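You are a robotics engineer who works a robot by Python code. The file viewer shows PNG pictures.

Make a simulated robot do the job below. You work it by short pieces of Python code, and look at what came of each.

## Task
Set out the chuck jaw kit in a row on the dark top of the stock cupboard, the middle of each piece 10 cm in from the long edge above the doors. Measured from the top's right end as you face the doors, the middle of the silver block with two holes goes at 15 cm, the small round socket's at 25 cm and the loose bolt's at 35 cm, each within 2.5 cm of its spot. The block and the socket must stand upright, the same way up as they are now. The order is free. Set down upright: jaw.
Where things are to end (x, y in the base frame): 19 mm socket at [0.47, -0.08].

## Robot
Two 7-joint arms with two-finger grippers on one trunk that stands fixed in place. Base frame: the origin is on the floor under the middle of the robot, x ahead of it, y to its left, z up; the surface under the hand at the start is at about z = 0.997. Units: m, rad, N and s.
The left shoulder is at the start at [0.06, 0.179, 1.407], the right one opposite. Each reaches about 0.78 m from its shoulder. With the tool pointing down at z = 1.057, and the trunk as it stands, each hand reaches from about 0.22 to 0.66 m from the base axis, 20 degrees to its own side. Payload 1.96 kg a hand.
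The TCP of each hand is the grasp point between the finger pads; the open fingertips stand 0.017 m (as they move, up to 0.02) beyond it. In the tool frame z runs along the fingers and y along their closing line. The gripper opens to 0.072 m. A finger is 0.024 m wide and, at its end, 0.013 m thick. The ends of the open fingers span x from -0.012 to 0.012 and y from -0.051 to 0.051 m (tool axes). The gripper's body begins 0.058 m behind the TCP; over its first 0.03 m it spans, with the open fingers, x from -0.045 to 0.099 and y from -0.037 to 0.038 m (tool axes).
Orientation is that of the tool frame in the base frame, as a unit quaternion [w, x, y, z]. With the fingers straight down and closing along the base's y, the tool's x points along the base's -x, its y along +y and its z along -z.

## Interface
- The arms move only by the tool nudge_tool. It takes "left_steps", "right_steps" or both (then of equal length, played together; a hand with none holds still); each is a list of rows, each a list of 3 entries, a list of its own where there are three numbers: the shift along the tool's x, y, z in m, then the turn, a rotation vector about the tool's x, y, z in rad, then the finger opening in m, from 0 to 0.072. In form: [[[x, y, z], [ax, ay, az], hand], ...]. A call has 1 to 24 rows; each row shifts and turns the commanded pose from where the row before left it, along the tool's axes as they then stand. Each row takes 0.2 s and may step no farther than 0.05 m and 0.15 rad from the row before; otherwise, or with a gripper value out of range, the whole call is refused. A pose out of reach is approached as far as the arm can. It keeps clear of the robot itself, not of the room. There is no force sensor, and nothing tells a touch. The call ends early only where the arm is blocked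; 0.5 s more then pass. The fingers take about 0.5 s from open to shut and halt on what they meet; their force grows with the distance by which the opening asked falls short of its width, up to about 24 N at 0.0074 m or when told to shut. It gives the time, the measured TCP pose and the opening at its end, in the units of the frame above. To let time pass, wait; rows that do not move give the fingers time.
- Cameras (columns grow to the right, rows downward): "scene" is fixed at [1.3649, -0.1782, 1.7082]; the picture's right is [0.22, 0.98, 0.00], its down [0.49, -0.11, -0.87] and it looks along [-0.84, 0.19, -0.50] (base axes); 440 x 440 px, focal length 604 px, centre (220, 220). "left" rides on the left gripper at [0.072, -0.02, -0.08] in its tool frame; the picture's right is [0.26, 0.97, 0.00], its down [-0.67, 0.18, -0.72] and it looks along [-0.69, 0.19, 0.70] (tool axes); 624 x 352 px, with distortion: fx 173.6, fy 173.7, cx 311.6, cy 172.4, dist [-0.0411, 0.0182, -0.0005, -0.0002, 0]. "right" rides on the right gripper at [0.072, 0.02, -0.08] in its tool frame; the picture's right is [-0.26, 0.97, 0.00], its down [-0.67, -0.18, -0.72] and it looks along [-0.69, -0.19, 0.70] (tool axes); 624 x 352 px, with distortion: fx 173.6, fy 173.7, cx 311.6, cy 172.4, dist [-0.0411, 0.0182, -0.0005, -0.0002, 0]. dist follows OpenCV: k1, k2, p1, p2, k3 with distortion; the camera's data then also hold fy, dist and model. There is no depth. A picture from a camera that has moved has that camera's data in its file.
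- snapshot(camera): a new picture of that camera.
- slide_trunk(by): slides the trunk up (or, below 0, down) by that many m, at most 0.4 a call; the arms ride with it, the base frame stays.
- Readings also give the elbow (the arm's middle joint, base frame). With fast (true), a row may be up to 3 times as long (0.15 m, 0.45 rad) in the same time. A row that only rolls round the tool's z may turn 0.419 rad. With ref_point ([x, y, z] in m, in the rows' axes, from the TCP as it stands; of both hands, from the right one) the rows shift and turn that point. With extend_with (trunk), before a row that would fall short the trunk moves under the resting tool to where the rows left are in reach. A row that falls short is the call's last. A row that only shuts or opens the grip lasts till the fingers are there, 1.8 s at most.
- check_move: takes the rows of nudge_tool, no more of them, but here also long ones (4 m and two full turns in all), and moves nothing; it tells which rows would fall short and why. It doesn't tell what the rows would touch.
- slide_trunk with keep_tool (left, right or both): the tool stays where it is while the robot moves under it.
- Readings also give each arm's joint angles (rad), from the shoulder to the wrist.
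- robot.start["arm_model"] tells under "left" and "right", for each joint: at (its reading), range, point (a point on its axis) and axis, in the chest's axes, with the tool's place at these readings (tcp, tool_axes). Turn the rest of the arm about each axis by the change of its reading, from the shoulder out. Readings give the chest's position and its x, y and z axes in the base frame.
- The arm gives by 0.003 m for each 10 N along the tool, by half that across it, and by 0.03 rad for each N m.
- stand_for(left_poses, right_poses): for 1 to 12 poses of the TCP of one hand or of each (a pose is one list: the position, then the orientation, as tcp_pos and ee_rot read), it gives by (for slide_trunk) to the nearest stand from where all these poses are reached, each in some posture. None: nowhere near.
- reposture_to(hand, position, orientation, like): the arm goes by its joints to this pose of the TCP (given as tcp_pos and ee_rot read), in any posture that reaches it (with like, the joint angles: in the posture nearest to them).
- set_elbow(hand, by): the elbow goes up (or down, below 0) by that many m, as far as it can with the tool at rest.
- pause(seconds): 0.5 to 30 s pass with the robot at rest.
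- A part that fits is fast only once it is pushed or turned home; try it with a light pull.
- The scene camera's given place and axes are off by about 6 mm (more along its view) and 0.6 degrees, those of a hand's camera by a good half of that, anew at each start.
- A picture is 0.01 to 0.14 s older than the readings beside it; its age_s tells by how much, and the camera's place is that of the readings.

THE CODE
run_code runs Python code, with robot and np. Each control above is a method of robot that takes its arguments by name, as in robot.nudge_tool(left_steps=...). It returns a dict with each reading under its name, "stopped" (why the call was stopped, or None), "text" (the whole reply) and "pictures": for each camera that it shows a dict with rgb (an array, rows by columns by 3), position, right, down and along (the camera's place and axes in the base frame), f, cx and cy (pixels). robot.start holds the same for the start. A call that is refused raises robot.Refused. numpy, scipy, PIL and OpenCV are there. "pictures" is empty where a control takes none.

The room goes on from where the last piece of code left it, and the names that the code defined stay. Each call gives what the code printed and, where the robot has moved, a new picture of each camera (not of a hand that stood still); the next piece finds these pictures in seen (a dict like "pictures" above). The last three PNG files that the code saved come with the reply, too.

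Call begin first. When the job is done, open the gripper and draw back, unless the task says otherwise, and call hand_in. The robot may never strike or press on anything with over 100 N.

Request:
begin()

```text
The code runs in /workdir/runs/start0.
t: 0.0
left_tcp_pos: [0.5158, 0.2369, 1.2694]
left_ee_rot: [-0.001, 0.0, 1.0, 0.0]
left_opening: 0.0723
left_joint angles: [0.127, 0.602, 0.002, 1.58, -0.002, 0.958, -0.126]
left_elbow: [0.2412, 0.2029, 1.6106]
right_tcp_pos: [0.3877, -0.1063, 1.3125]
right_ee_rot: [-0.001, 0.0, 1.0, 0.0]
right_opening: 0.072
right_joint angles: [0.166, 0.134, 0.4, 2.126, -0.068, 0.894, 0.274]
right_elbow: [0.1294, -0.179, 1.6717]
trunk travel left (down, up): [-0.952, 0.038]
chest position: [0.002, 0.0006, 1.4077]
chest axes: [[1.0, 0.0, -0.0019], [0.0, 1.0, -0.0003], [0.0019, 0.0003, 1.0]]
at 0 s; pictures: scene, right, left
```

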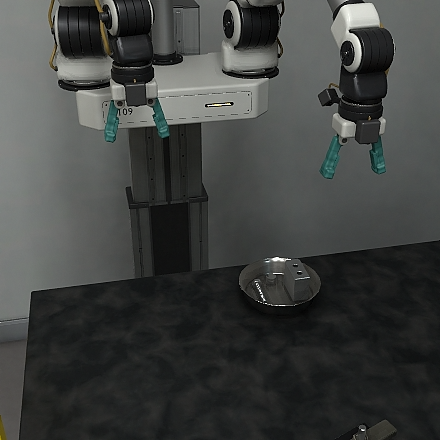

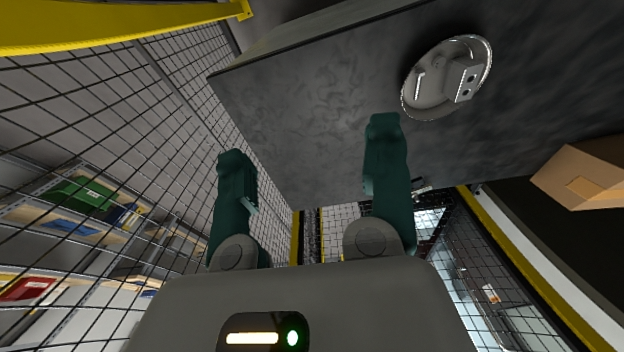

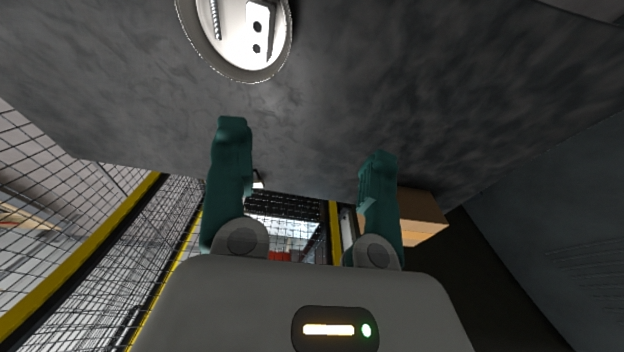

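```python
import cv2, json
from PIL import Image
print(robot.start.keys())
for k,v in robot.start['pictures'].items():
    print(k,{a:b for a,b in v.items() if a!='rgb'})
print(robot.start['arm_model'])
print(robot.start['text'])
def save(img,name,s=3,box=None):
    im=Image.fromarray(np.asarray(img).astype(np.uint8))
    if box: im=im.crop(box)
    im=im.resize((int(im.width*s),int(im.height*s)),Image.LANCZOS); im.save(name)
P=robot.start['pictures']
save(P['scene']['rgb'],'a.png',2.5)
save(P['right']['rgb'],'b.png',2.5)
save(P['left']['rgb'],'c.png',2.5)
```

```text
dict_keys(['stopped', 'text', 't', 'left_tcp_pos', 'left_ee_rot', 'left_opening', 'left_joint angles', 'left_elbow', 'right_tcp_pos', 'right_ee_rot', 'right_opening', 'right_joint angles', 'right_elbow', 'trunk travel left (down, up)', 'chest position', 'chest axes', 'pictures', 'arm_model'])
scene {'position': array([ 1.3649, -0.1782,  1.7082]), 'right': array([0.2189, 0.9757, 0.    ]), 'down': array([ 0.4884, -0.1096, -0.8657]), 'along': array([-0.8447,  0.1895, -0.5006]), 'f': 604.4, 'cx': 220.0, 'cy': 220.0, 'age_s': 0.108}
right {'position': array([ 0.317 , -0.087 ,  1.3906]), 'right': array([ 0.2617,  0.9652, -0.003 ]), 'down': array([ 0.6758, -0.1809,  0.7145]), 'along': array([ 0.689 , -0.189 , -0.6996]), 'f': 173.6, 'cx': 311.6, 'cy': 172.4, 'fy': 173.7, 'dist': array([-0.0411,  0.0182, -0.0005, -0.0002,  0.    ]), 'model': 'radial', 'age_s': 0.092}
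left {'position': array([0.4441, 0.2173, 1.3495]), 'right': array([-2.622e-01,  9.650e-01, -9.000e-04]), 'down': array([0.673 , 0.1837, 0.7164]), 'along': array([ 0.6915,  0.1872, -0.6977]), 'f': 173.6, 'cx': 311.6, 'cy': 172.4, 'fy': 173.7, 'dist': array([-0.0411,  0.0182, -0.0005, -0.0002,  0.    ]), 'model': 'radial', 'age_s': 0.115}
{'left': {'at': [0.12758, 0.60144, 0.00192, 1.57987, -0.00122, 0.95784, -0.12531], 'range': [[-2.25147, 2.25147], [-0.31416, 2.70526], [-2.56563, 2.56563], [0.03491, 2.56563], [-2.86234, 2.86234], [-2.00713, 0.95993], [-3.00197, 3.00197]], 'point': [[0.0575, 0.1782, -0.0994], [0.0574, 0.1781, 0.0006], [0.1027, 0.1839, 0.0674], [0.2367, 0.201, 0.2039], [0.3379, 0.2138, 0.175], [0.5112, 0.2356, 0.0533], [0.5115, 0.2357, -0.0167]], 'axis': [[-0.0019, -0.0003, 1.0], [-0.1272, 0.9919, 0.0001], [-0.5596, -0.0717, -0.8256], [-0.1256, 0.9921, -0.001], [-0.8141, -0.1025, 0.5716], [-0.1249, 0.9922, 0.0], [-0.0044, -0.0005, 1.0]], 'slides': [False, False, False, False, False, False, False], 'tcp': [0.512, 0.2357, -0.1347], 'tool_axes': [[-1.0, 0.0001, -0.0044], [0.0001, 1.0, 0.0005], [0.0044, 0.0005, -1.0]]}, 'right': {'at': [0.16546, 0.13387, 0.39933, 2.12616, -0.06859, 0.89291, 0.27367], 'range': [[-2.25147, 2.25147], [-0.31416, 2.70526], [-2.56563, 2.56563], [0.03491, 2.56563], [-2.86234, 2.86234], [-2.00713, 0.95993], [-3.00197, 3.00197]], 'point': [[0.0575, -0.1789, -0.0996], [0.0574, -0.179, 0.0004], [0.0679, -0.1808, 0.0807], [0.1257, -0.1769, 0.2638], [0.2224, -0.1523, 0.2281], [0.3824, -0.1076, 0.0949], [0.3825, -0.1077, 0.0249]], 'axis': [[0.0019, 0.0003, -1.0], [0.1647, 0.9863, 0.0006], [0.1298, -0.0223, 0.9913], [-0.2285, 0.9722, 0.0518], [0.7514, 0.2099, -0.6255], [-0.2703, 0.9628, -0.0017], [0.0025, -0.0011, -1.0]], 'slides': [False, False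, False, False, False, False, False], 'tcp': [0.3828, -0.1078, -0.0931], 'tool_axes': [[-1.0, -0.0001, -0.0025], [-0.0001, 1.0, -0.0011], [0.0025, -0.0011, -1.0]]}}
t: 0.0
left_tcp_pos: [0.5158, 0.2369, 1.2694]
left_ee_rot: [-0.001, 0.0, 1.0, 0.0]
left_opening: 0.0723
left_joint angles: [0.127, 0.602, 0.002, 1.58, -0.002, 0.958, -0.126]
left_elbow: [0.2412, 0.2029, 1.6106]
right_tcp_pos: [0.3877, -0.1063, 1.3125]
right_ee_rot: [-0.001, 0.0, 1.0, 0.0]
right_opening: 0.072
right_joint angles: [0.166, 0.134, 0.4, 2.126, -0.068, 0.894, 0.274]
right_elbow: [0.1294, -0.179, 1.6717]
trunk travel left (down, up): [-0.952, 0.038]
chest position: [0.002, 0.0006, 1.4077]
chest axes: [[1.0, 0.0, -0.0019], [0.0, 1.0, -0.0003], [0.0019, 0.0003, 1.0]]
at 0 s; pictures: a.png, b.png, c.png
```

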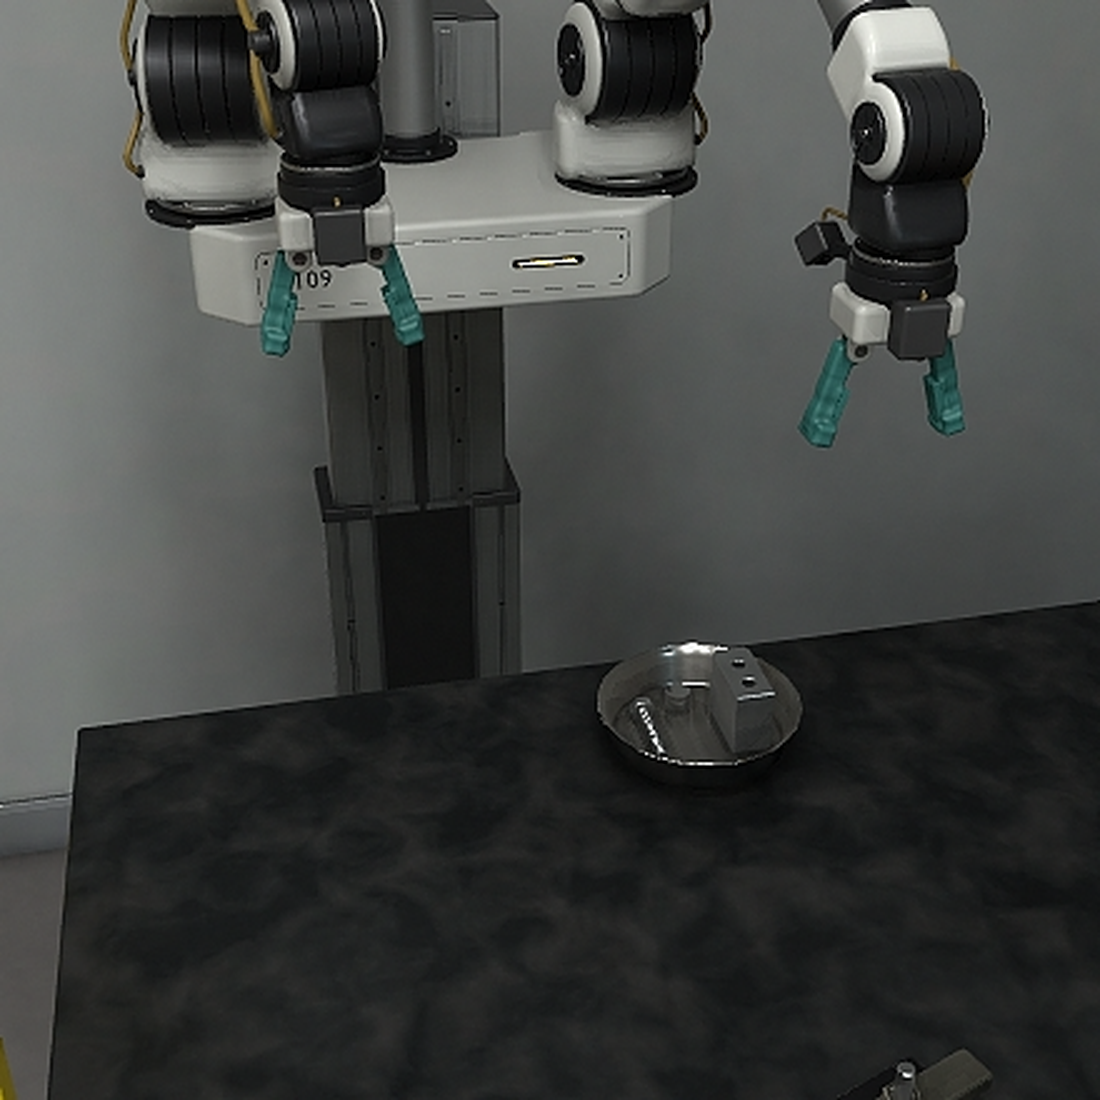

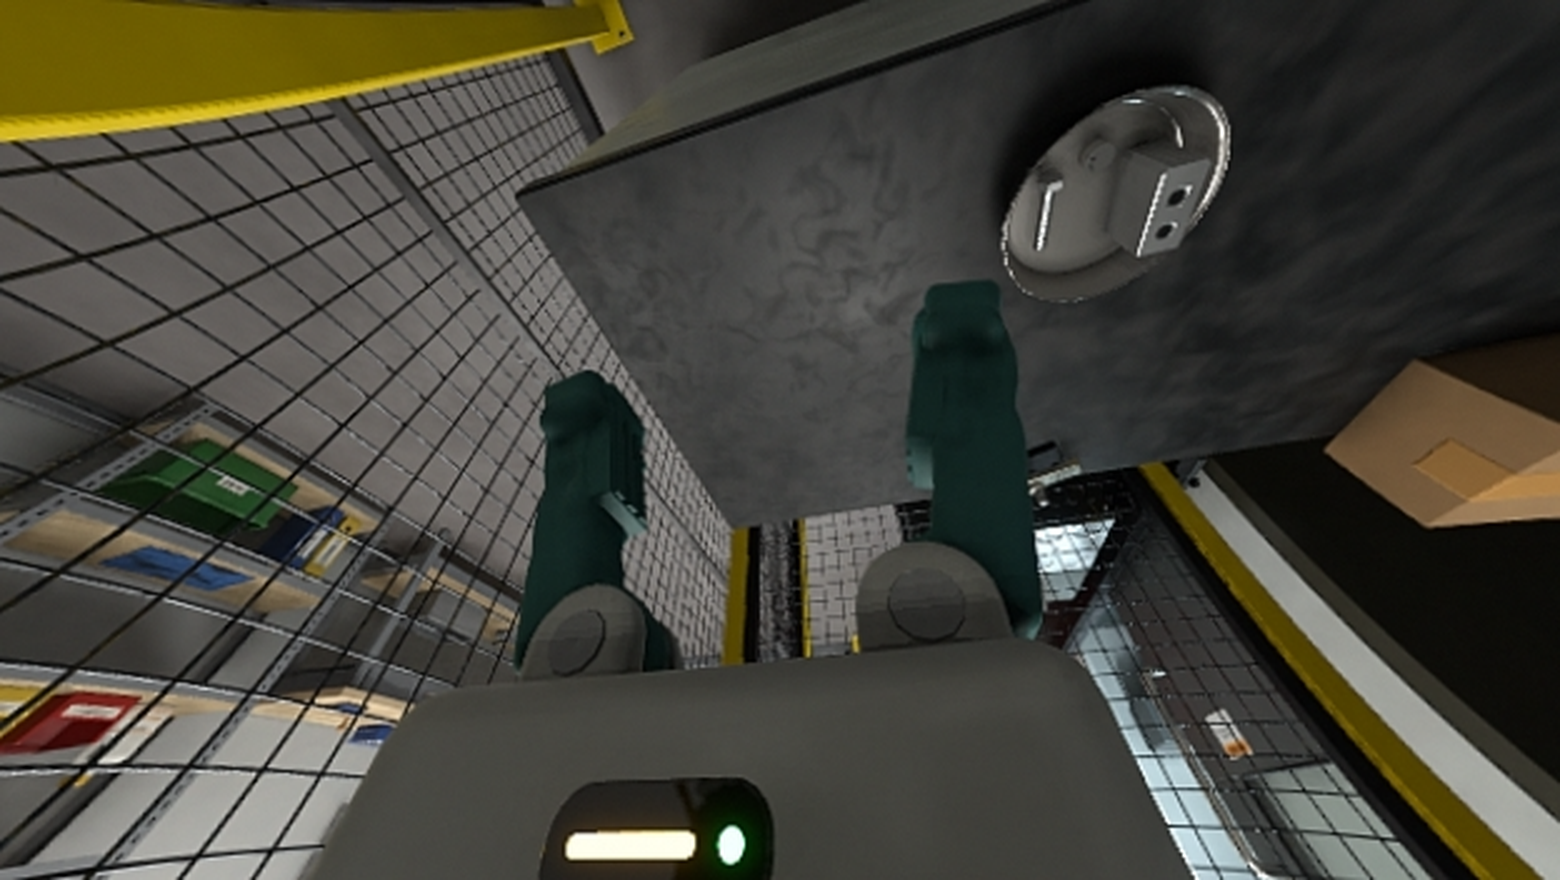

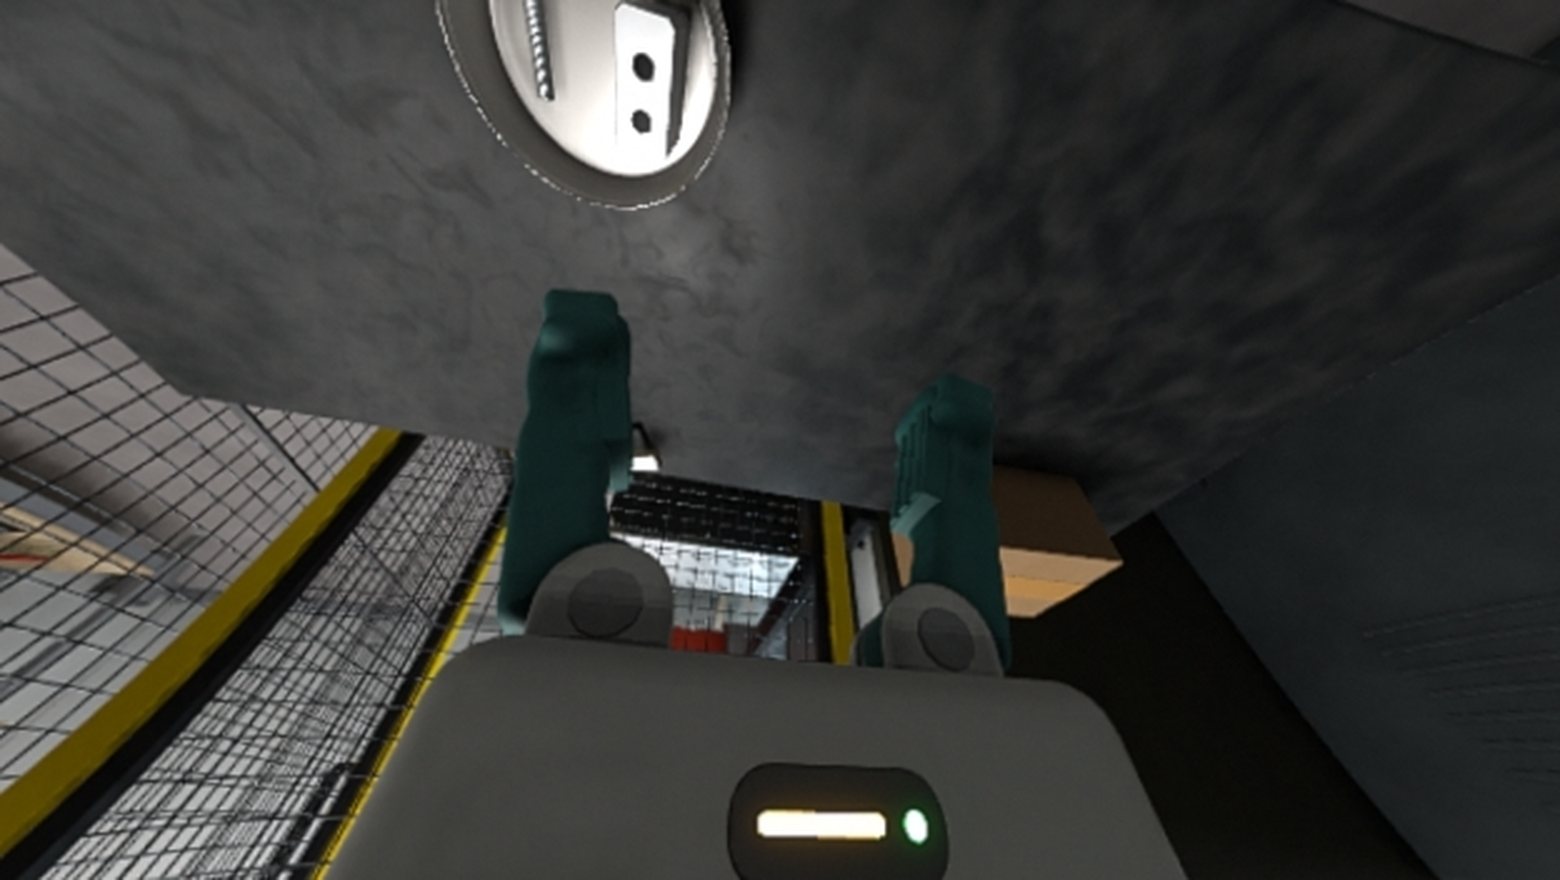

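```python
from scipy.spatial.transform import Rotation as Rot
def ray(c,u,v):
    if 'dist' in c:
        K=np.array([[c['f'],0,c['cx']],[0,c['fy'],c['cy']],[0,0,1]])
        p=cv2.undistortPointsIter(np.array([[[u,v]]],float),K,np.array(c['dist'],float),None,None,(3,100,1e-9))[0,0]
    else: p=[(u-c['cx'])/c['f'],(v-c['cy'])/c['f']]
    d=np.array(c['right'])*p[0]+np.array(c['down'])*p[1]+np.array(c['along'])
    return np.array(c['position']),d/np.linalg.norm(d)
def onz(c,u,v,z=0.997):
    o,d=ray(c,u,v); return o+d*(z-o[2])/d[2]
def proj(c,X):
    X=np.atleast_2d(X)-np.array(c['position'])
    x=X@c['right']/(X@c['along']); y=X@c['down']/(X@c['along'])
    if 'dist' in c:
        k1,k2,p1,p2,k3=c['dist']; r2=x*x+y*y; g=1+k1*r2+k2*r2*r2
        x,y=x*g+2*p1*x*y+p2*(r2+2*x*x), y*g+p1*(r2+2*y*y)+2*p2*x*y
    return np.c_[x*c['f']+c['cx'],y*c.get('fy',c['f'])+c['cy']]
def tri(obs):
    A=np.zeros((3,3));b=np.zeros(3)
    for c,u,v in obs:
        o,d=ray(c,u,v);M=np.eye(3)-np.outer(d,d);A+=M;b+=M@o
    X=np.linalg.solve(A,b)
    return X,[np.round(proj(c,X)[0]-[u,v],1) for c,u,v in obs]
np.set_printoptions(precision=4,suppress=True)
S,Rr,L=P['scene'],P['right'],P['left']
for n,c,u,v in [('corner',S,78/2.5,729/2.5),('edge',S,1099/2.5,601/2.5),('end',S,49/2.5,1099/2.5),
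 ('corner',Rr,518/2.5,194/2.5),('edge',Rr,1085/2.5,0),('far',Rr,733/2.5,527/2.5),('far',L,185/2.5,393/2.5)]:
    print(n,onz(c,u,v))
print(tri([(S,78/2.5,729/2.5),(Rr,518/2.5,194/2.5)]))
print('hole1',tri([(S,738/2.5,663/2.5),(Rr,1180/2.5,195/2.5),(L,643/2.5,66/2.5)]))
print('hole2',tri([(S,749/2.5,682/2.5),(Rr,1164/2.5,231/2.5),(L,641/2.5,121/2.5)]))
print('bolt tip',tri([(S,662/2.5,754/2.5),(Rr,1041/2.5,249/2.5),(L,545/2.5,97/2.5)]))
print('sock',tri([(S,678/2.5,690/2.5),(Rr,1097/2.5,155/2.5)]))
save(S['rgb'],'a.png',10,(230,245,330,325))
save(Rr['rgb'],'b.png',9,(390,25,500,130))
```

```text
corner [ 0.3565 -0.3294  0.997 ]
edge [0.3599 0.5471 0.997 ]
end [ 0.7194 -0.3299  0.997 ]
corner [ 0.372  -0.3314  0.997 ]
edge [0.3705 0.1032 0.997 ]
far [ 0.9072 -0.3283  0.997 ]
far [ 0.9063 -0.3232  0.997 ]
(array([ 0.3705, -0.3266,  1.0063]), [array([0.5, 0.2]), array([-0.5,  0.1])])
hole1 (array([0.4845, 0.1591, 1.0686]), [array([-2.1,  1.3]), array([2.4, 1.2]), array([ 1.3, -1.5])])
hole2 (array([0.5091, 0.1588, 1.0678]), [array([-2.4,  1.5]), array([2.9, 0.8]), array([ 1., -1.])])
bolt tip (array([0.5227, 0.0916, 1.0247]), [array([-1.6,  0.9]), array([1.7, 0.2]), array([ 0.1, -0.4])])
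sock (array([0.456 , 0.1218, 1.0292]), [array([-2.6,  1.6]), array([ 3.9, -0.6])])
at 0 s; pictures: a.png, b.png
```

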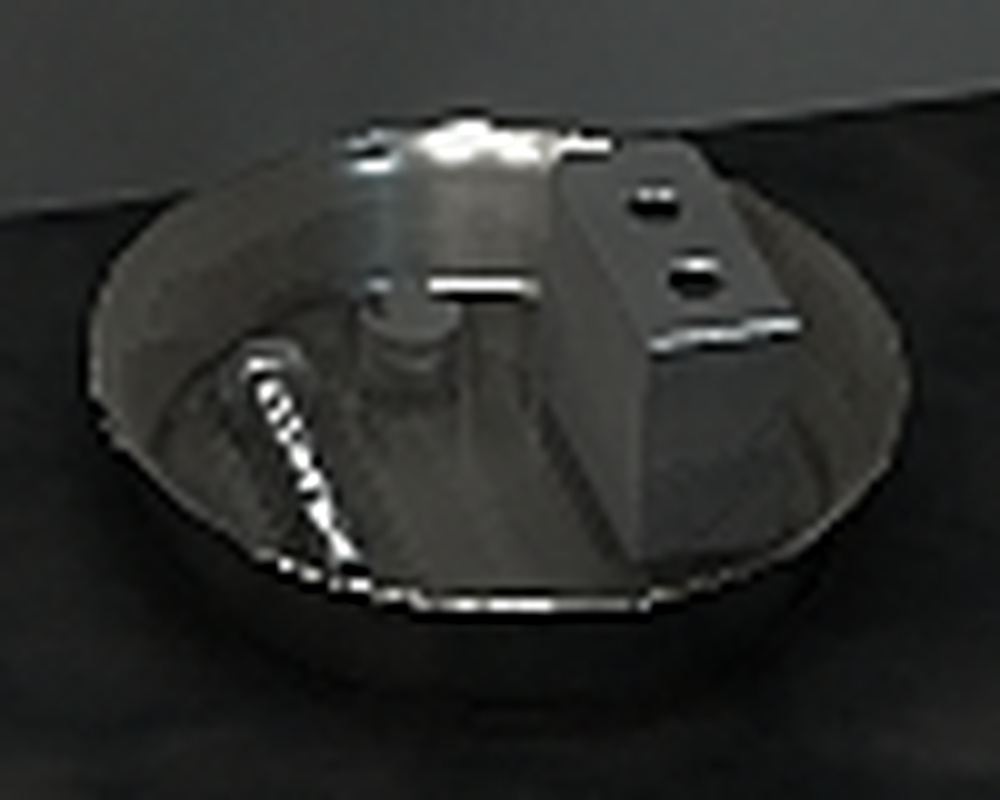

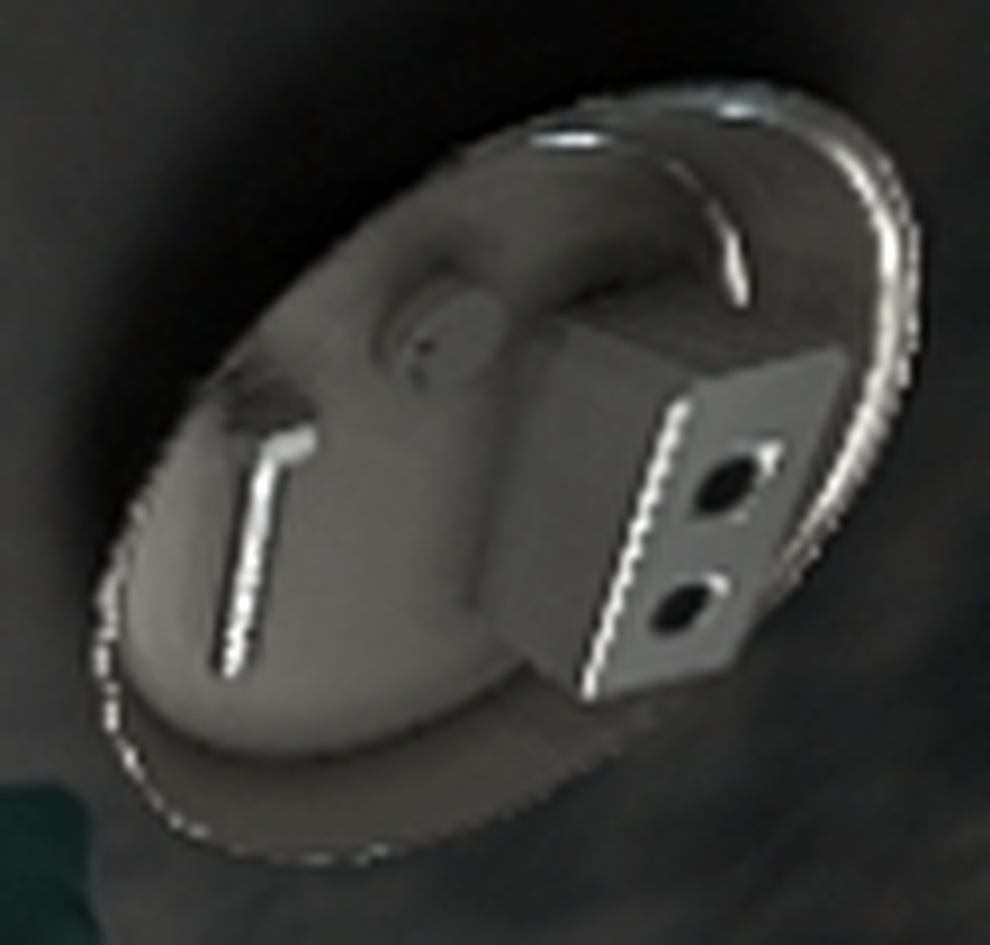

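```python
st=dict(robot.start)
def upd(r):
    global st
    for k,v in r.items():
        if k!='pictures': st[k]=v
    return r
def q2R(q): return Rot.from_quat([q[1],q[2],q[3],q[0]])
def R2q(R): q=R.as_quat(); return [q[3],q[0],q[1],q[2]]
R0=Rot.from_matrix(np.diag([-1,1,-1.]))
def ori(yaw=0,pitch=0,roll=0):
    # degrees; yaw about base z, pitch about tool y, roll about tool x
    return Rot.from_euler('z',yaw,degrees=True)*R0*Rot.from_euler('y',pitch,degrees=True)*Rot.from_euler('x',roll,degrees=True)
def pose(h): return np.array(st[h+'_tcp_pos']),q2R(st[h+'_ee_rot'])
grip={'left':0.072,'right':0.072}
def rows_to(h,wps,step=0.03,astep=0.12,op=None):
    p,R=pose(h); rows=[]
    o=grip[h] if op is None else op
    for (p1,R1) in wps:
        p1=np.array(p1,float); R1=R if R1 is None else R1
        rv=(R.inv()*R1).as_rotvec()
        n=int(max(1,np.ceil(np.linalg.norm(p1-p)/step),np.ceil(np.linalg.norm(rv)/astep)))
        d=(p1-p)/n
        for i in range(n):
            rows.append([R.inv().apply(d).tolist(),(rv/n).tolist(),float(o)])
            R=R*Rot.from_rotvec(rv/n)
        p=p1
    return rows
def show(h):
    p,R=pose(h); print(h,'t',st['t'],p,'yaw/p/r',np.round((R*R0.inv()).as_euler('ZYX',degrees=True),1),'op',st[h+'_opening'],'J',st[h+'_joint angles'],'stopped',st['stopped'])
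def go(h,p,R=None,step=0.03,astep=0.12,op=None,via=()):
    rows=rows_to(h,list(via)+[(p,R)],step,astep,op)
    if op is not None: grip[h]=op
    for i in range(0,len(rows),24):
        r=upd(robot.nudge_tool(**{h+'_steps':rows[i:i+24]}))
        if r['stopped']: print(r['text']); break
    show(h); return r
def chk(h,wps):
    rows=rows_to(h,wps,step=1,astep=3)
    print(robot.check_move(**{h+'_steps':rows})['text'])
def setgrip(h,o,n=1):
    grip[h]=o
    r=upd(robot.nudge_tool(**{h+'_steps':[[[0,0,0],[0,0,0],o]]*n})); show(h); return r
def snap(c): return robot.snapshot(camera=c)['pictures'][c]
chk('left',[([0.49,0.16,1.15],R0),([0.49,0.16,1.04],R0),([0.47,-0.18,1.12],R0),([0.47,-0.18,1.03],R0)])
chk('right',[([0.49,0.0,1.15],R0),([0.47,-0.18,1.03],R0)])
r=go('left',[0.48,0.14,1.17],R0)
print(r['text'])
L1=snap('left'); save(L1['rgb'],'a.png',2.5)
```

```text
left hand would fall short: row 3, 4 (row 3: the arm would meet the other arm; short by 0.12 m and 0.0 rad; the last pose is in reach with the trunk moved by -0.4 m; with extend_with the robot looks for a place from which the rows are in reach)
every row is in reach
left t 2.1 [0.4802 0.1389 1.1724] yaw/p/r [0.  0.1 0. ] op 0.0723 J [-0.082, 0.71, 0.016, 1.778, -0.017, 0.651, 0.108] stopped None
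t: 2.1
left_tcp_pos: [0.4802, 0.1389, 1.1724]
left_ee_rot: [-0.001, 0.0, 1.0, 0.0]
left_opening: 0.0723
left_joint angles: [-0.082, 0.71, 0.016, 1.778, -0.017, 0.651, 0.108]
left_elbow: [0.2632, 0.1604, 1.5871]
right_tcp_pos: [0.3876, -0.1085, 1.3109]
right_ee_rot: [-0.001, 0.0, 1.0, 0.0]
right_opening: 0.072
right_joint angles: [0.166, 0.134, 0.4, 2.124, -0.068, 0.895, 0.272]
right_elbow: [0.129, -0.1773, 1.6698]
left joints allow a turn about the tool's z of: [3.665, -3.491]
trunk travel left (down, up): [-0.952, 0.038]
chest position: [0.0021, 0.0001, 1.4078]
chest axes: [[1.0, 0.0, -0.0019], [0.0, 1.0, 0.0001], [0.0019, -0.0001, 1.0]]
at 2 s; pictures: scene, left, a.png
```

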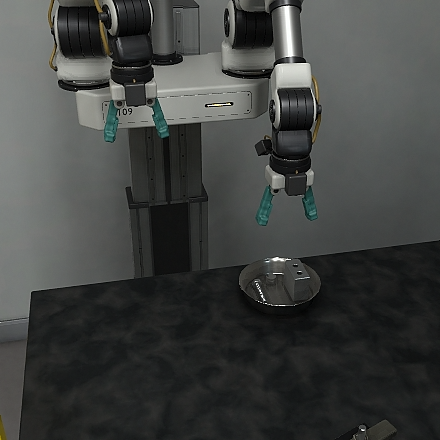

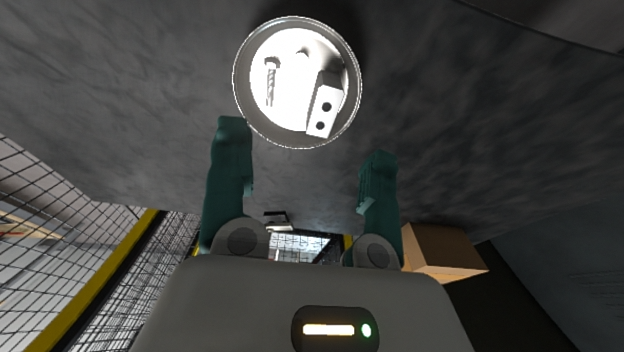

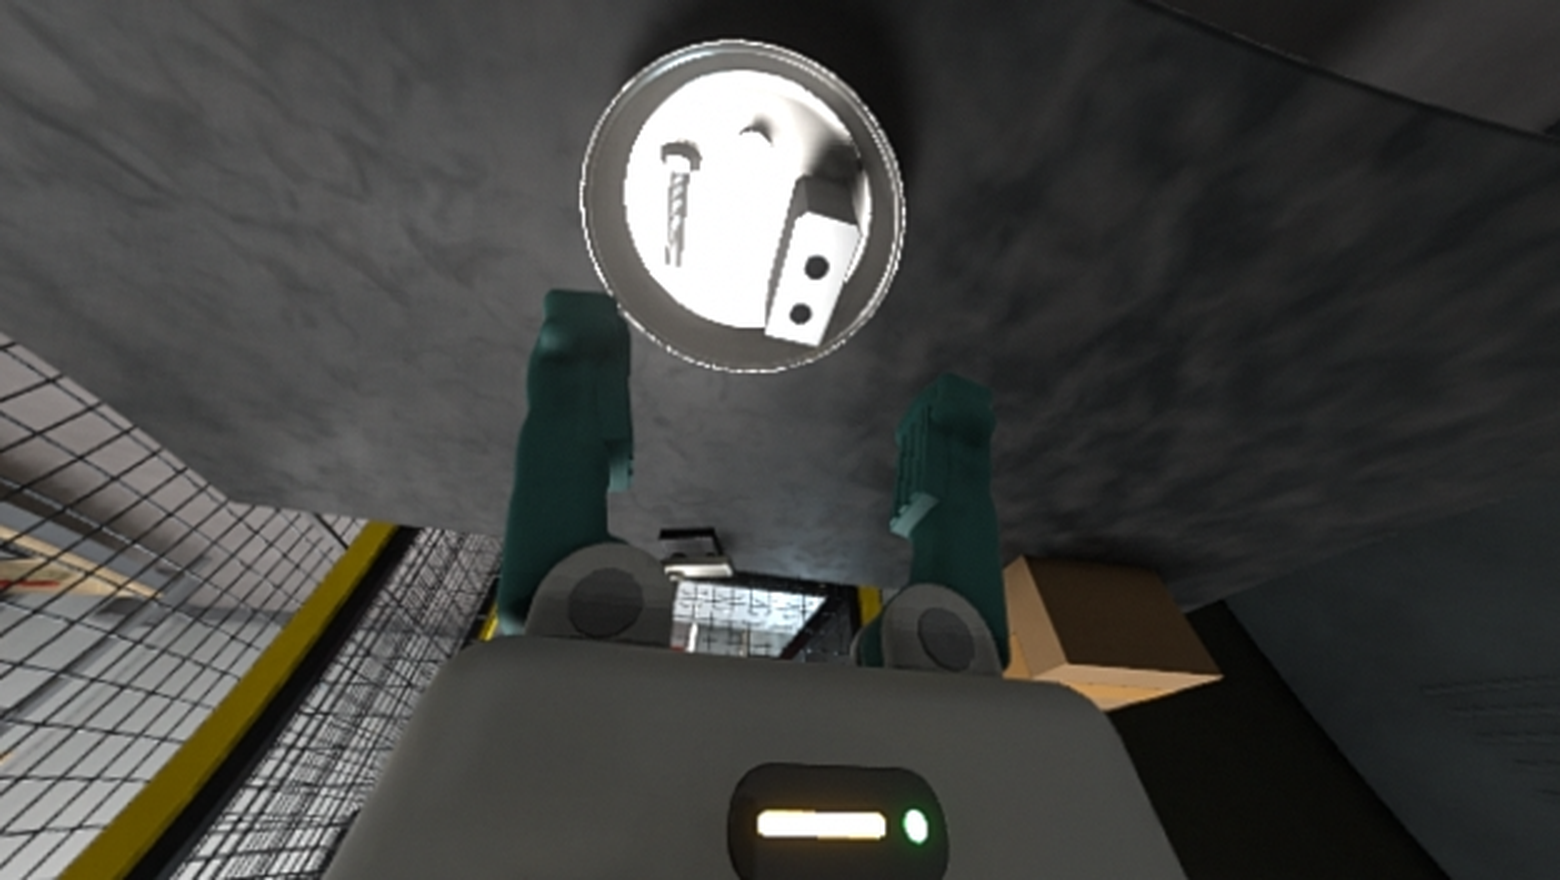

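```python
print('post',onz(Rr,610/2.5,25/2.5,0))
r=go('left',[0.44,0.13,1.13],R0)
L2=snap('left')
r=go('left',[0.47,0.20,1.13],R0)
L3=snap('left')
r=go('left',[0.53,0.10,1.13],R0,via=[([0.50,0.15,1.14],R0)])
L4=snap('left')
def crop(c,X,name,w=100,s=5):
    u,v=proj(c,X)[0]; u=int(u);v=int(v); box=(u-w,v-w,u+w,v+w); save(c['rgb'],name,s,box); print(name,box,s); return box
B=[0.485,0.125,1.03]
b2=crop(L2,B,'a.png');b3=crop(L3,B,'b.png');b4=crop(L4,B,'c.png')
```

```text
post [ 0.2557 -0.49    0.    ]
left t 3.0 [0.4402 0.1293 1.1304] yaw/p/r [0. 0. 0.] op 0.0723 J [-0.115, 0.744, 0.012, 1.925, -0.019, 0.469, 0.141] stopped None
left t 4.1 [0.4699 0.201  1.1299] yaw/p/r [-0.1 -0.2 -0.1] op 0.0723 J [0.079, 0.798, 0.024, 1.808, -0.03, 0.529, -0.037] stopped None
left t 5.6 [0.5306 0.0985 1.126 ] yaw/p/r [ 0.1 -0.1 -0. ] op 0.0723 J [-0.159, 0.976, 0.014, 1.449, -0.021, 0.714, 0.183] stopped None
a.png (197, 32, 397, 232) 5
b.png (136, -7, 336, 193) 5
c.png (254, -44, 454, 156) 5
at 6 s; pictures: scene, left, a.png, b.png, c.png
```

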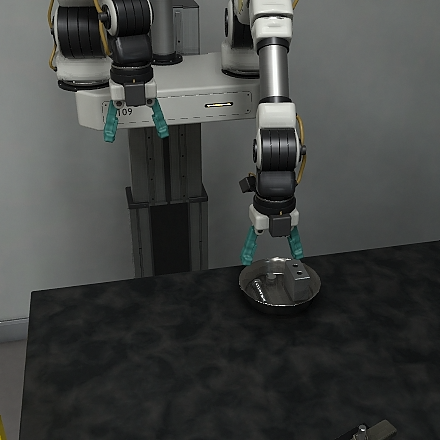

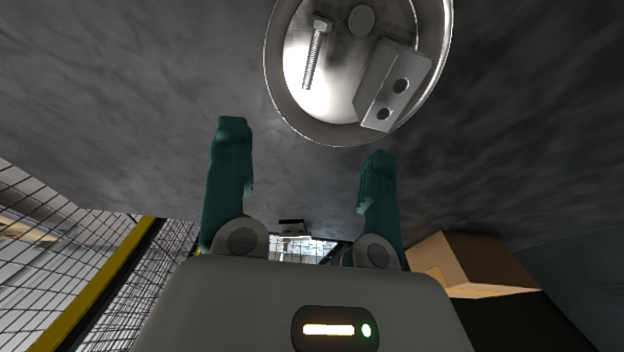

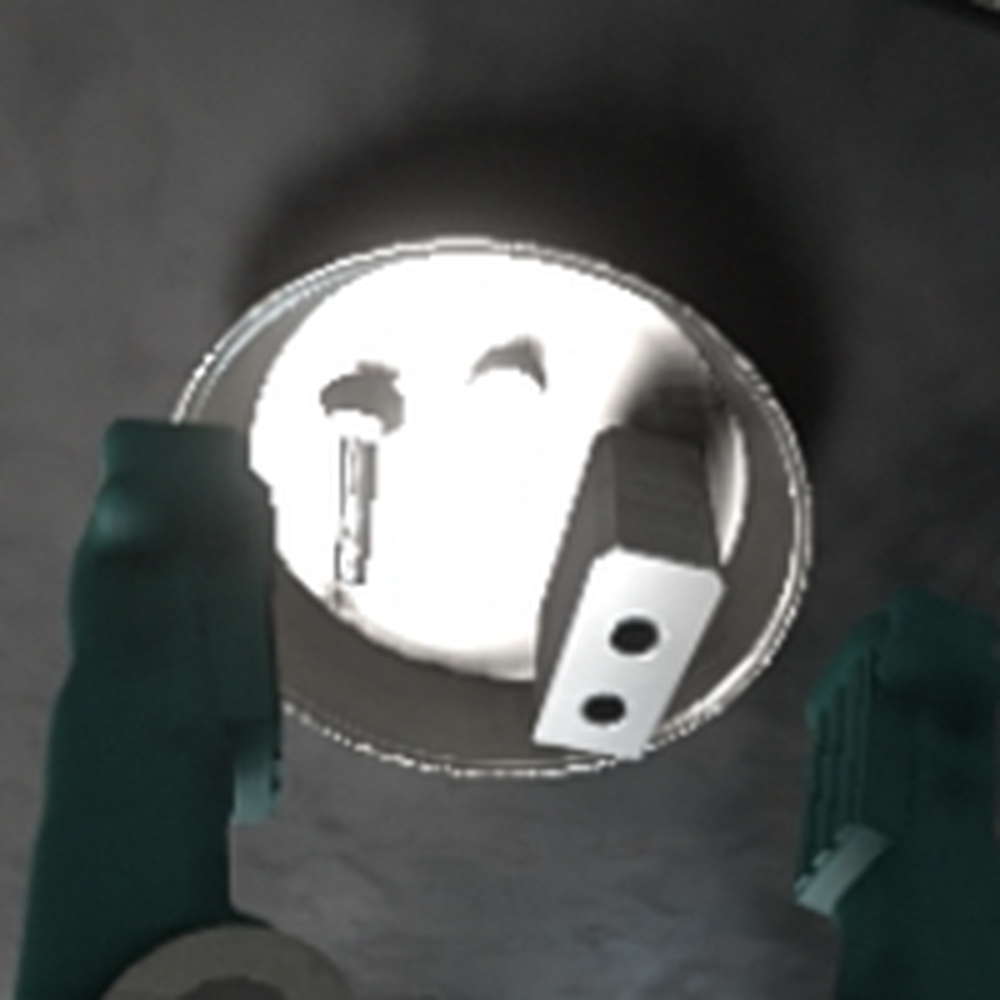

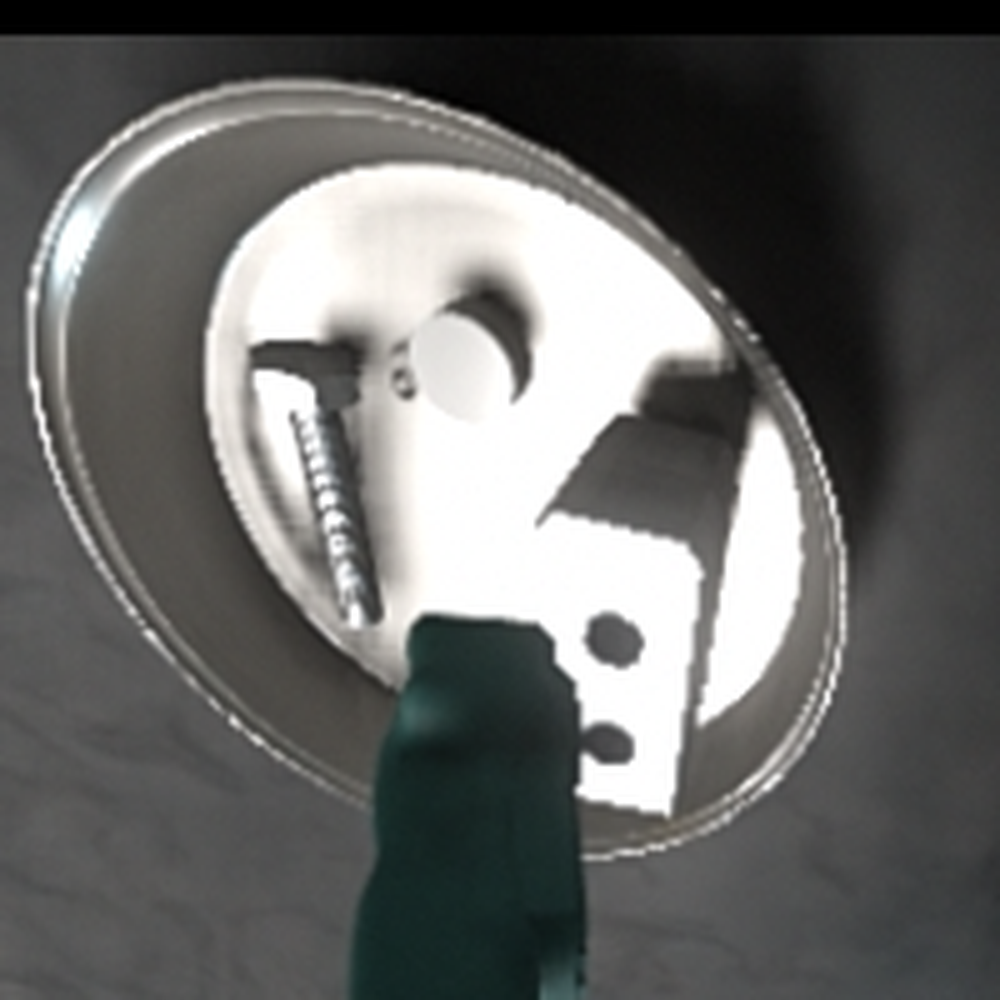

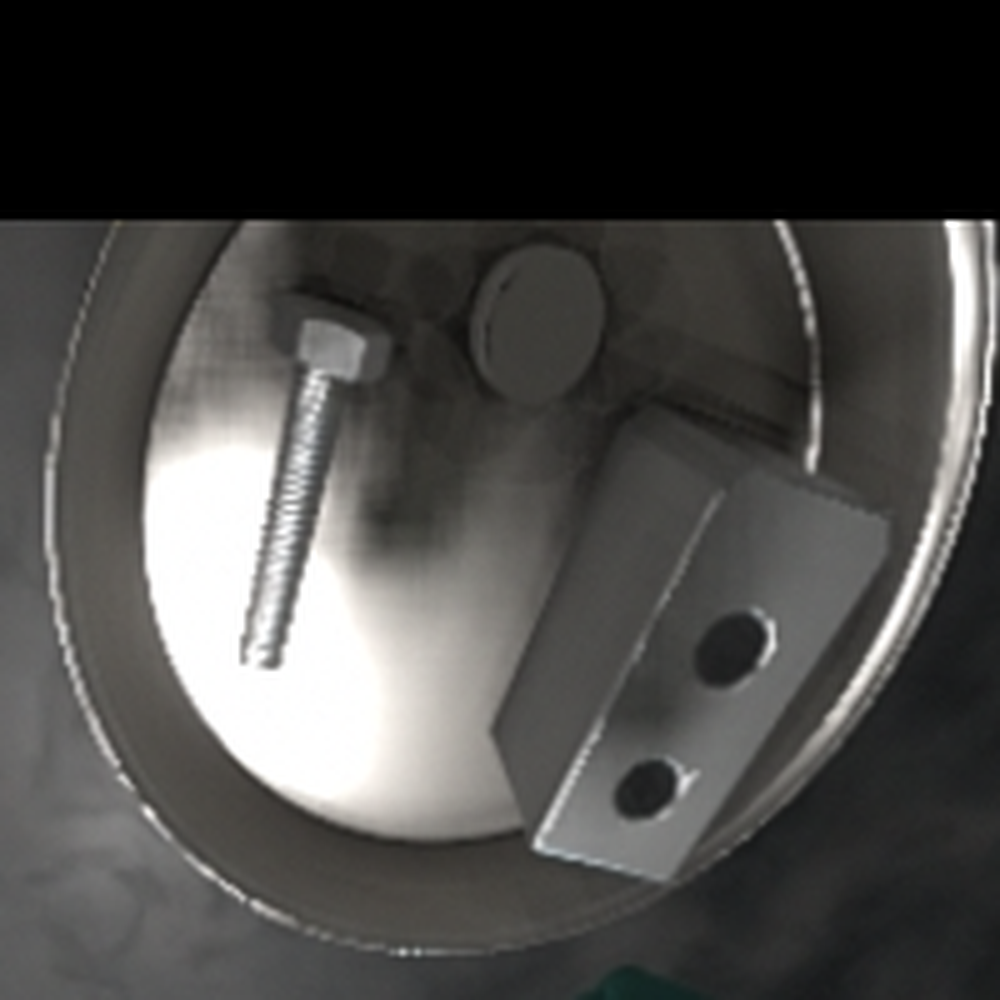

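```python
def px(c,b,u,v,s=5): return (c,b[0]+u/s-0.5,b[1]+v/s-0.5)
def f1(u,v): return (L1,u/2.5-.5,v/2.5-.5)
f2=lambda u,v:px(L2,b2,u,v); f3=lambda u,v:px(L3,b3,u,v); f4=lambda u,v:px(L4,b4,u,v)
F={'h1':[f1(816,267),f2(634,636),f3(614,640),f4(732,650)],
'h2':[f1(800,314),f2(603,709),f3(606,743),f4(648,789)],
'far_r':[f1(766,334),f2(533,742),f4(535,847)],
'far_l':[f1(818,346),f2(638,758),f3(671,816),f4(668,882)],
'near_l':[f2(722,580),f3(703,572),f4(890,530)],
'near_r':[f2(595,560),f3(537,525),f4(722,492)],
'sock':[f3(462,367),f4(546,322),f2(508,402)],
'tip':[f1(673,265),f2(351,582),f3(365,622),f4(260,665)],
'neck':[f2(359,437),f3(315,410),f4(318,372)]}
T={}
for k,o in F.items():
    T[k],e=tri(o); print(k,T[k],e)
from scipy.optimize import least_squares
def fitcirc(obs,x0):
    def res(x):
        return [np.hypot(*(onz(c,u,v,x[2])[:2]-x[:2]))-x[3] for c,u,v in obs]
    s=least_squares(res,x0); return s.x,np.std(s.fun)
rim=[f2(470,238),f2(812,520),f2(520,776),f2(210,355),f2(690,305),f2(350,740),f3(28,310),f3(290,78),f3(848,580),f3(600,860),f3(150,635),f3(560,155),f4(46,500),f4(420,955),f4(150,810),f4(985,450),f4(850,720),f1(581,195),f1(740,40),f1(905,210),f1(750,373)]
print('rim',fitcirc(rim,[.48,.13,1.04,.075]))
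fl=[f3(205,340),f3(400,165),f3(803,550),f3(290,590),f4(143,510),f4(430,840),f4(220,740),f4(818,400),f1(625,195),f1(740,70),f1(745,328),f2(255,430),f2(748,480)]
print('floor',fitcirc(fl,[.48,.13,1.0,.06]))
so=[f4(545,245),f4(605,310),f4(540,403),f4(488,335),f3(410,345),f3(445,315),f3(514,390),f3(480,421),f2(505,369),f2(470,385),f2(543,392)]
print('sock',fitcirc(so,[.456,.12,1.02,.012]))
print('block base',onz(*f4(493,735),1.003),onz(*f4(630,412),1.003))
```

```text
h1 [0.4868 0.1556 1.0676] [array([ 0.5, -0.4]), array([-0.2,  0.7]), array([0.4, 0.6]), array([-0.7, -1.2])]
h2 [0.5103 0.1554 1.0678] [array([ 0.4, -0.7]), array([-0.3,  0.7]), array([0.5, 0.8]), array([-0.6, -0.9])]
far_r [0.5267 0.1427 1.0667] [array([ 0.3, -0.2]), array([0. , 0.4]), array([-0.5, -0.2])]
far_l [0.5261 0.1696 1.0671] [array([ 0.2, -0.5]), array([-0.2,  0.8]), array([0.4, 0.2]), array([-0.5, -0.7])]
near_l [0.4681 0.169  1.0668] [array([-0. ,  0.9]), array([-0. , -1.9]), array([-0.5,  1. ])]
near_r [0.4692 0.1422 1.0672] [array([0.3, 0.3]), array([0.5, 0.9]), array([-0.4, -1.8])]
sock [0.4598 0.1196 1.031 ] [array([ 1.1, -0.1]), array([-0.3, -1.7]), array([-0.4,  1. ])]
tip [0.5248 0.0897 1.0228] [array([ 0.9, -0.4]), array([-0.3,  0.4]), array([0. , 0.2]), array([-0.8, -0.2])]
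neck [0.4765 0.0888 1.0278] [array([ 0.1, -0.7]), array([-0.6,  0.2]), array([0.4, 0.9])]
rim (array([0.4958, 0.1246, 1.0445, 0.0748]), np.float64(0.0008798599503362984))
floor (array([0.4955, 0.1248, 1.0161, 0.0631]), np.float64(0.0006503786432613295))
sock (array([0.4604, 0.1196, 1.032 , 0.0091]), np.float64(0.0006366985219097241))
block base [0.5328 0.1492 1.003 ] [0.4683 0.1481 1.003 ]
at 6 s; pictures: none, as the robot has not moved
```

```python
chk('right',[([0.30,-0.32,1.30],R0)])
r=go('right',[0.30,-0.32,1.30],R0); print(st['right_elbow'])
chk('left',[([0.497,0.156,1.15],R0),([0.497,0.156,1.05],R0),([0.497,0.156,1.14],R0),([0.47,-0.18,1.14],R0),([0.47,-0.18,1.03],R0)])
r=go('left',[0.4975,0.156,1.115],R0,op=0.040,via=[([0.51,0.13,1.135],R0)])
robot.pause(seconds=0.5)
L5=snap('left'); S5=snap('scene')
b5=crop(L5,[0.4975,0.156,1.07],'a.png',w=100)
bs=crop(S5,[0.4975,0.156,1.09],'b.png',w=62,s=8)
```

```text
every row is in reach
right t 7.7 [ 0.301  -0.3206  1.3007] yaw/p/r [0.  0.1 0.1] op 0.072 J [0.543, -0.033, 0.007, 2.356, 0.002, 0.819, -0.538] stopped None
[0.0843, -0.1901, 1.6784]
left hand would fall short: row 4 (row 4: joint 6 at its end (1 is at the shoulder); short by 0.006 m and 0.0 rad; another posture of the arm reaches the last pose; with extend_with the robot looks for a place from which the rows are in reach)
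left t 9.0 [0.4969 0.1581 1.1138] yaw/p/r [0.  0.2 0.1] op 0.0398 J [-0.033, 0.908, 0.016, 1.651, -0.026, 0.586, 0.065] stopped None
a.png (209, 28, 409, 228) 5
b.png (232, 198, 356, 322) 8
at 9 s; pictures: scene, right, left, a.png, b.png
```

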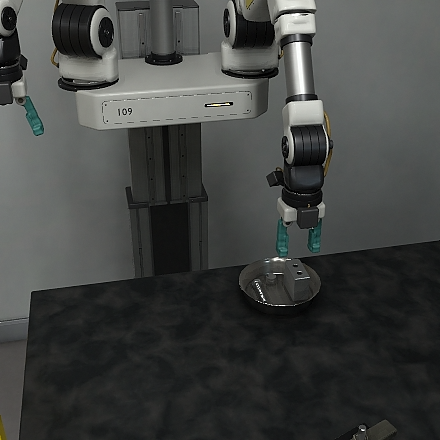

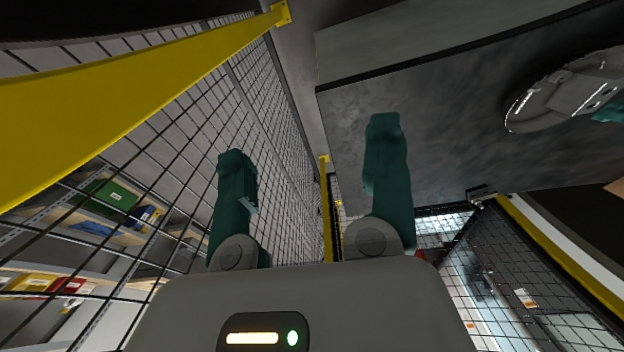

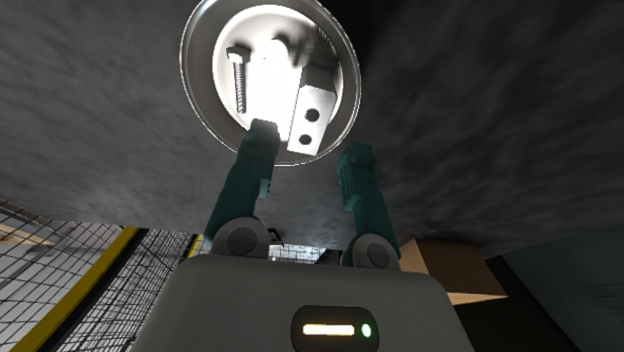

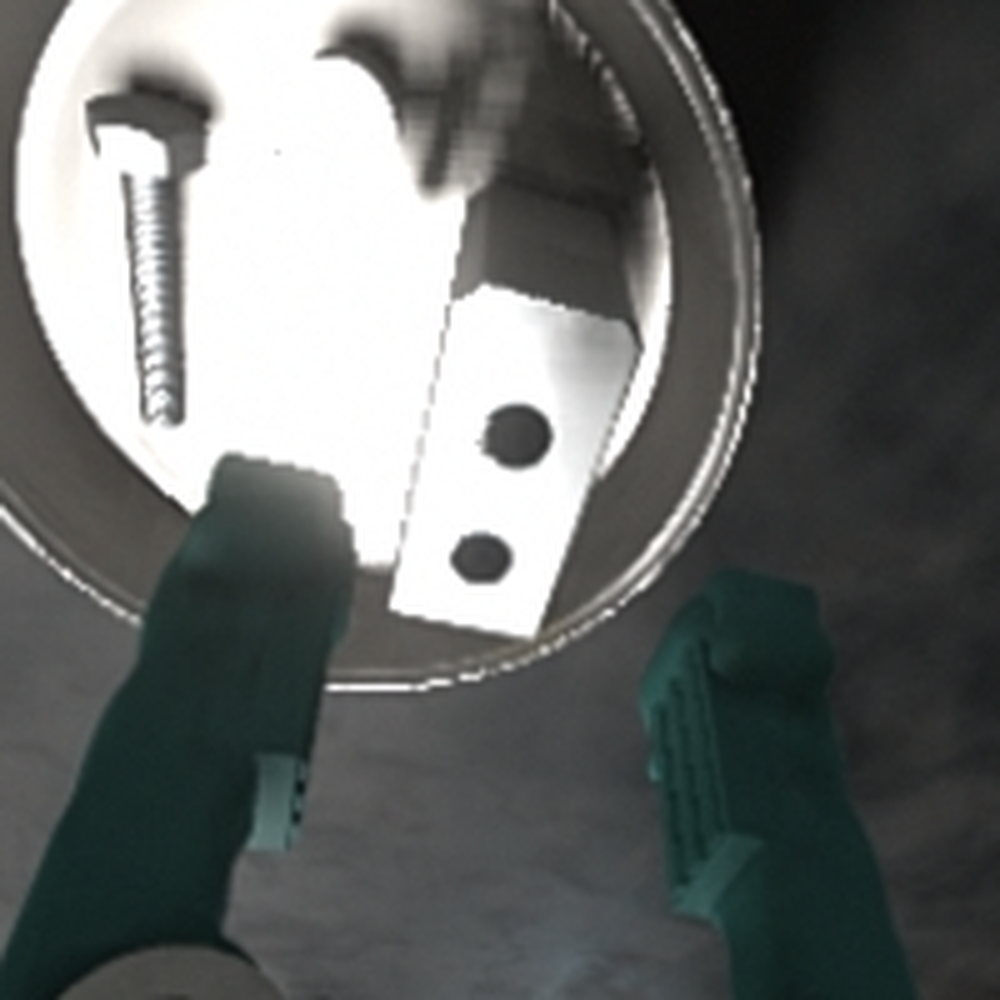

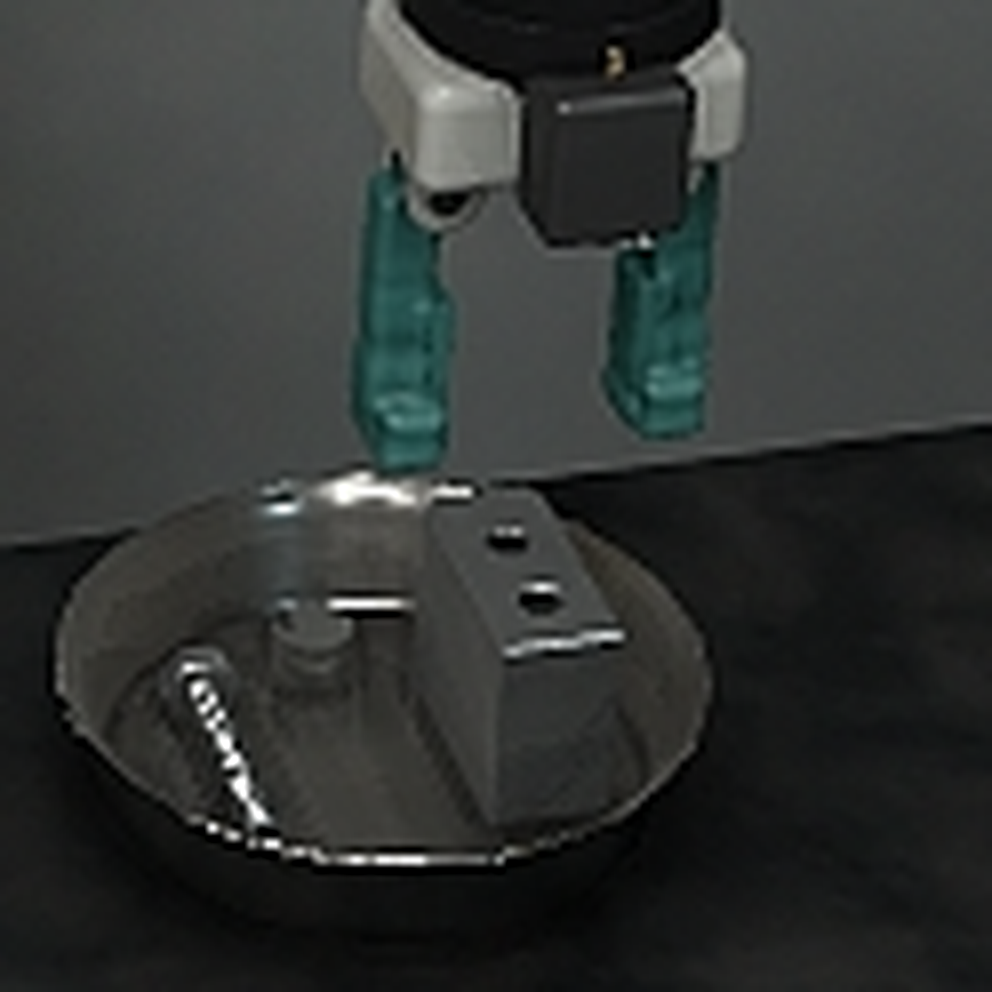

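```python
from PIL import ImageDraw
def over(c,X,pts,name,w=100,s=5):
    u,v=proj(c,X)[0]; u=int(u);v=int(v); box=(u-w,v-w,u+w,v+w)
    im=Image.fromarray(c['rgb']).crop(box).resize((2*w*s,2*w*s),Image.LANCZOS); d=ImageDraw.Draw(im)
    for q in proj(c,np.array(pts)):
        a,b=(q[0]-box[0]+.5)*s,(q[1]-box[1]+.5)*s; d.ellipse((a-3,b-3,a+3,b+3),fill='red')
    im.save(name); print(name,box,s); return box
def tips(h,z=0.019):
    p,R=pose(h); o=st[h+'_opening']/2
    return [p+R.apply([x,sg*y,z]) for x in(-.012,.012) for sg in(-1,1) for y in(o,o+.013)]
upd(robot.pause(seconds=0.5)); show('left')
L5=snap('left')
b5=over(L5,[0.4975,0.156,1.07],tips('left')+list(T.values()),'a.png')
over(S5,[0.4975,0.156,1.09],tips('left')+list(T.values()),'b.png',w=62,s=8)
```

```text
left t 10.0 [0.4953 0.1581 1.1156] yaw/p/r [0.  0.2 0.2] op 0.0398 J [-0.035, 0.908, 0.016, 1.649, -0.026, 0.588, 0.066] stopped None
a.png (209, 28, 409, 228) 5
b.png (232, 198, 356, 322) 8
at 10 s; pictures: scene, a.png, b.png
```

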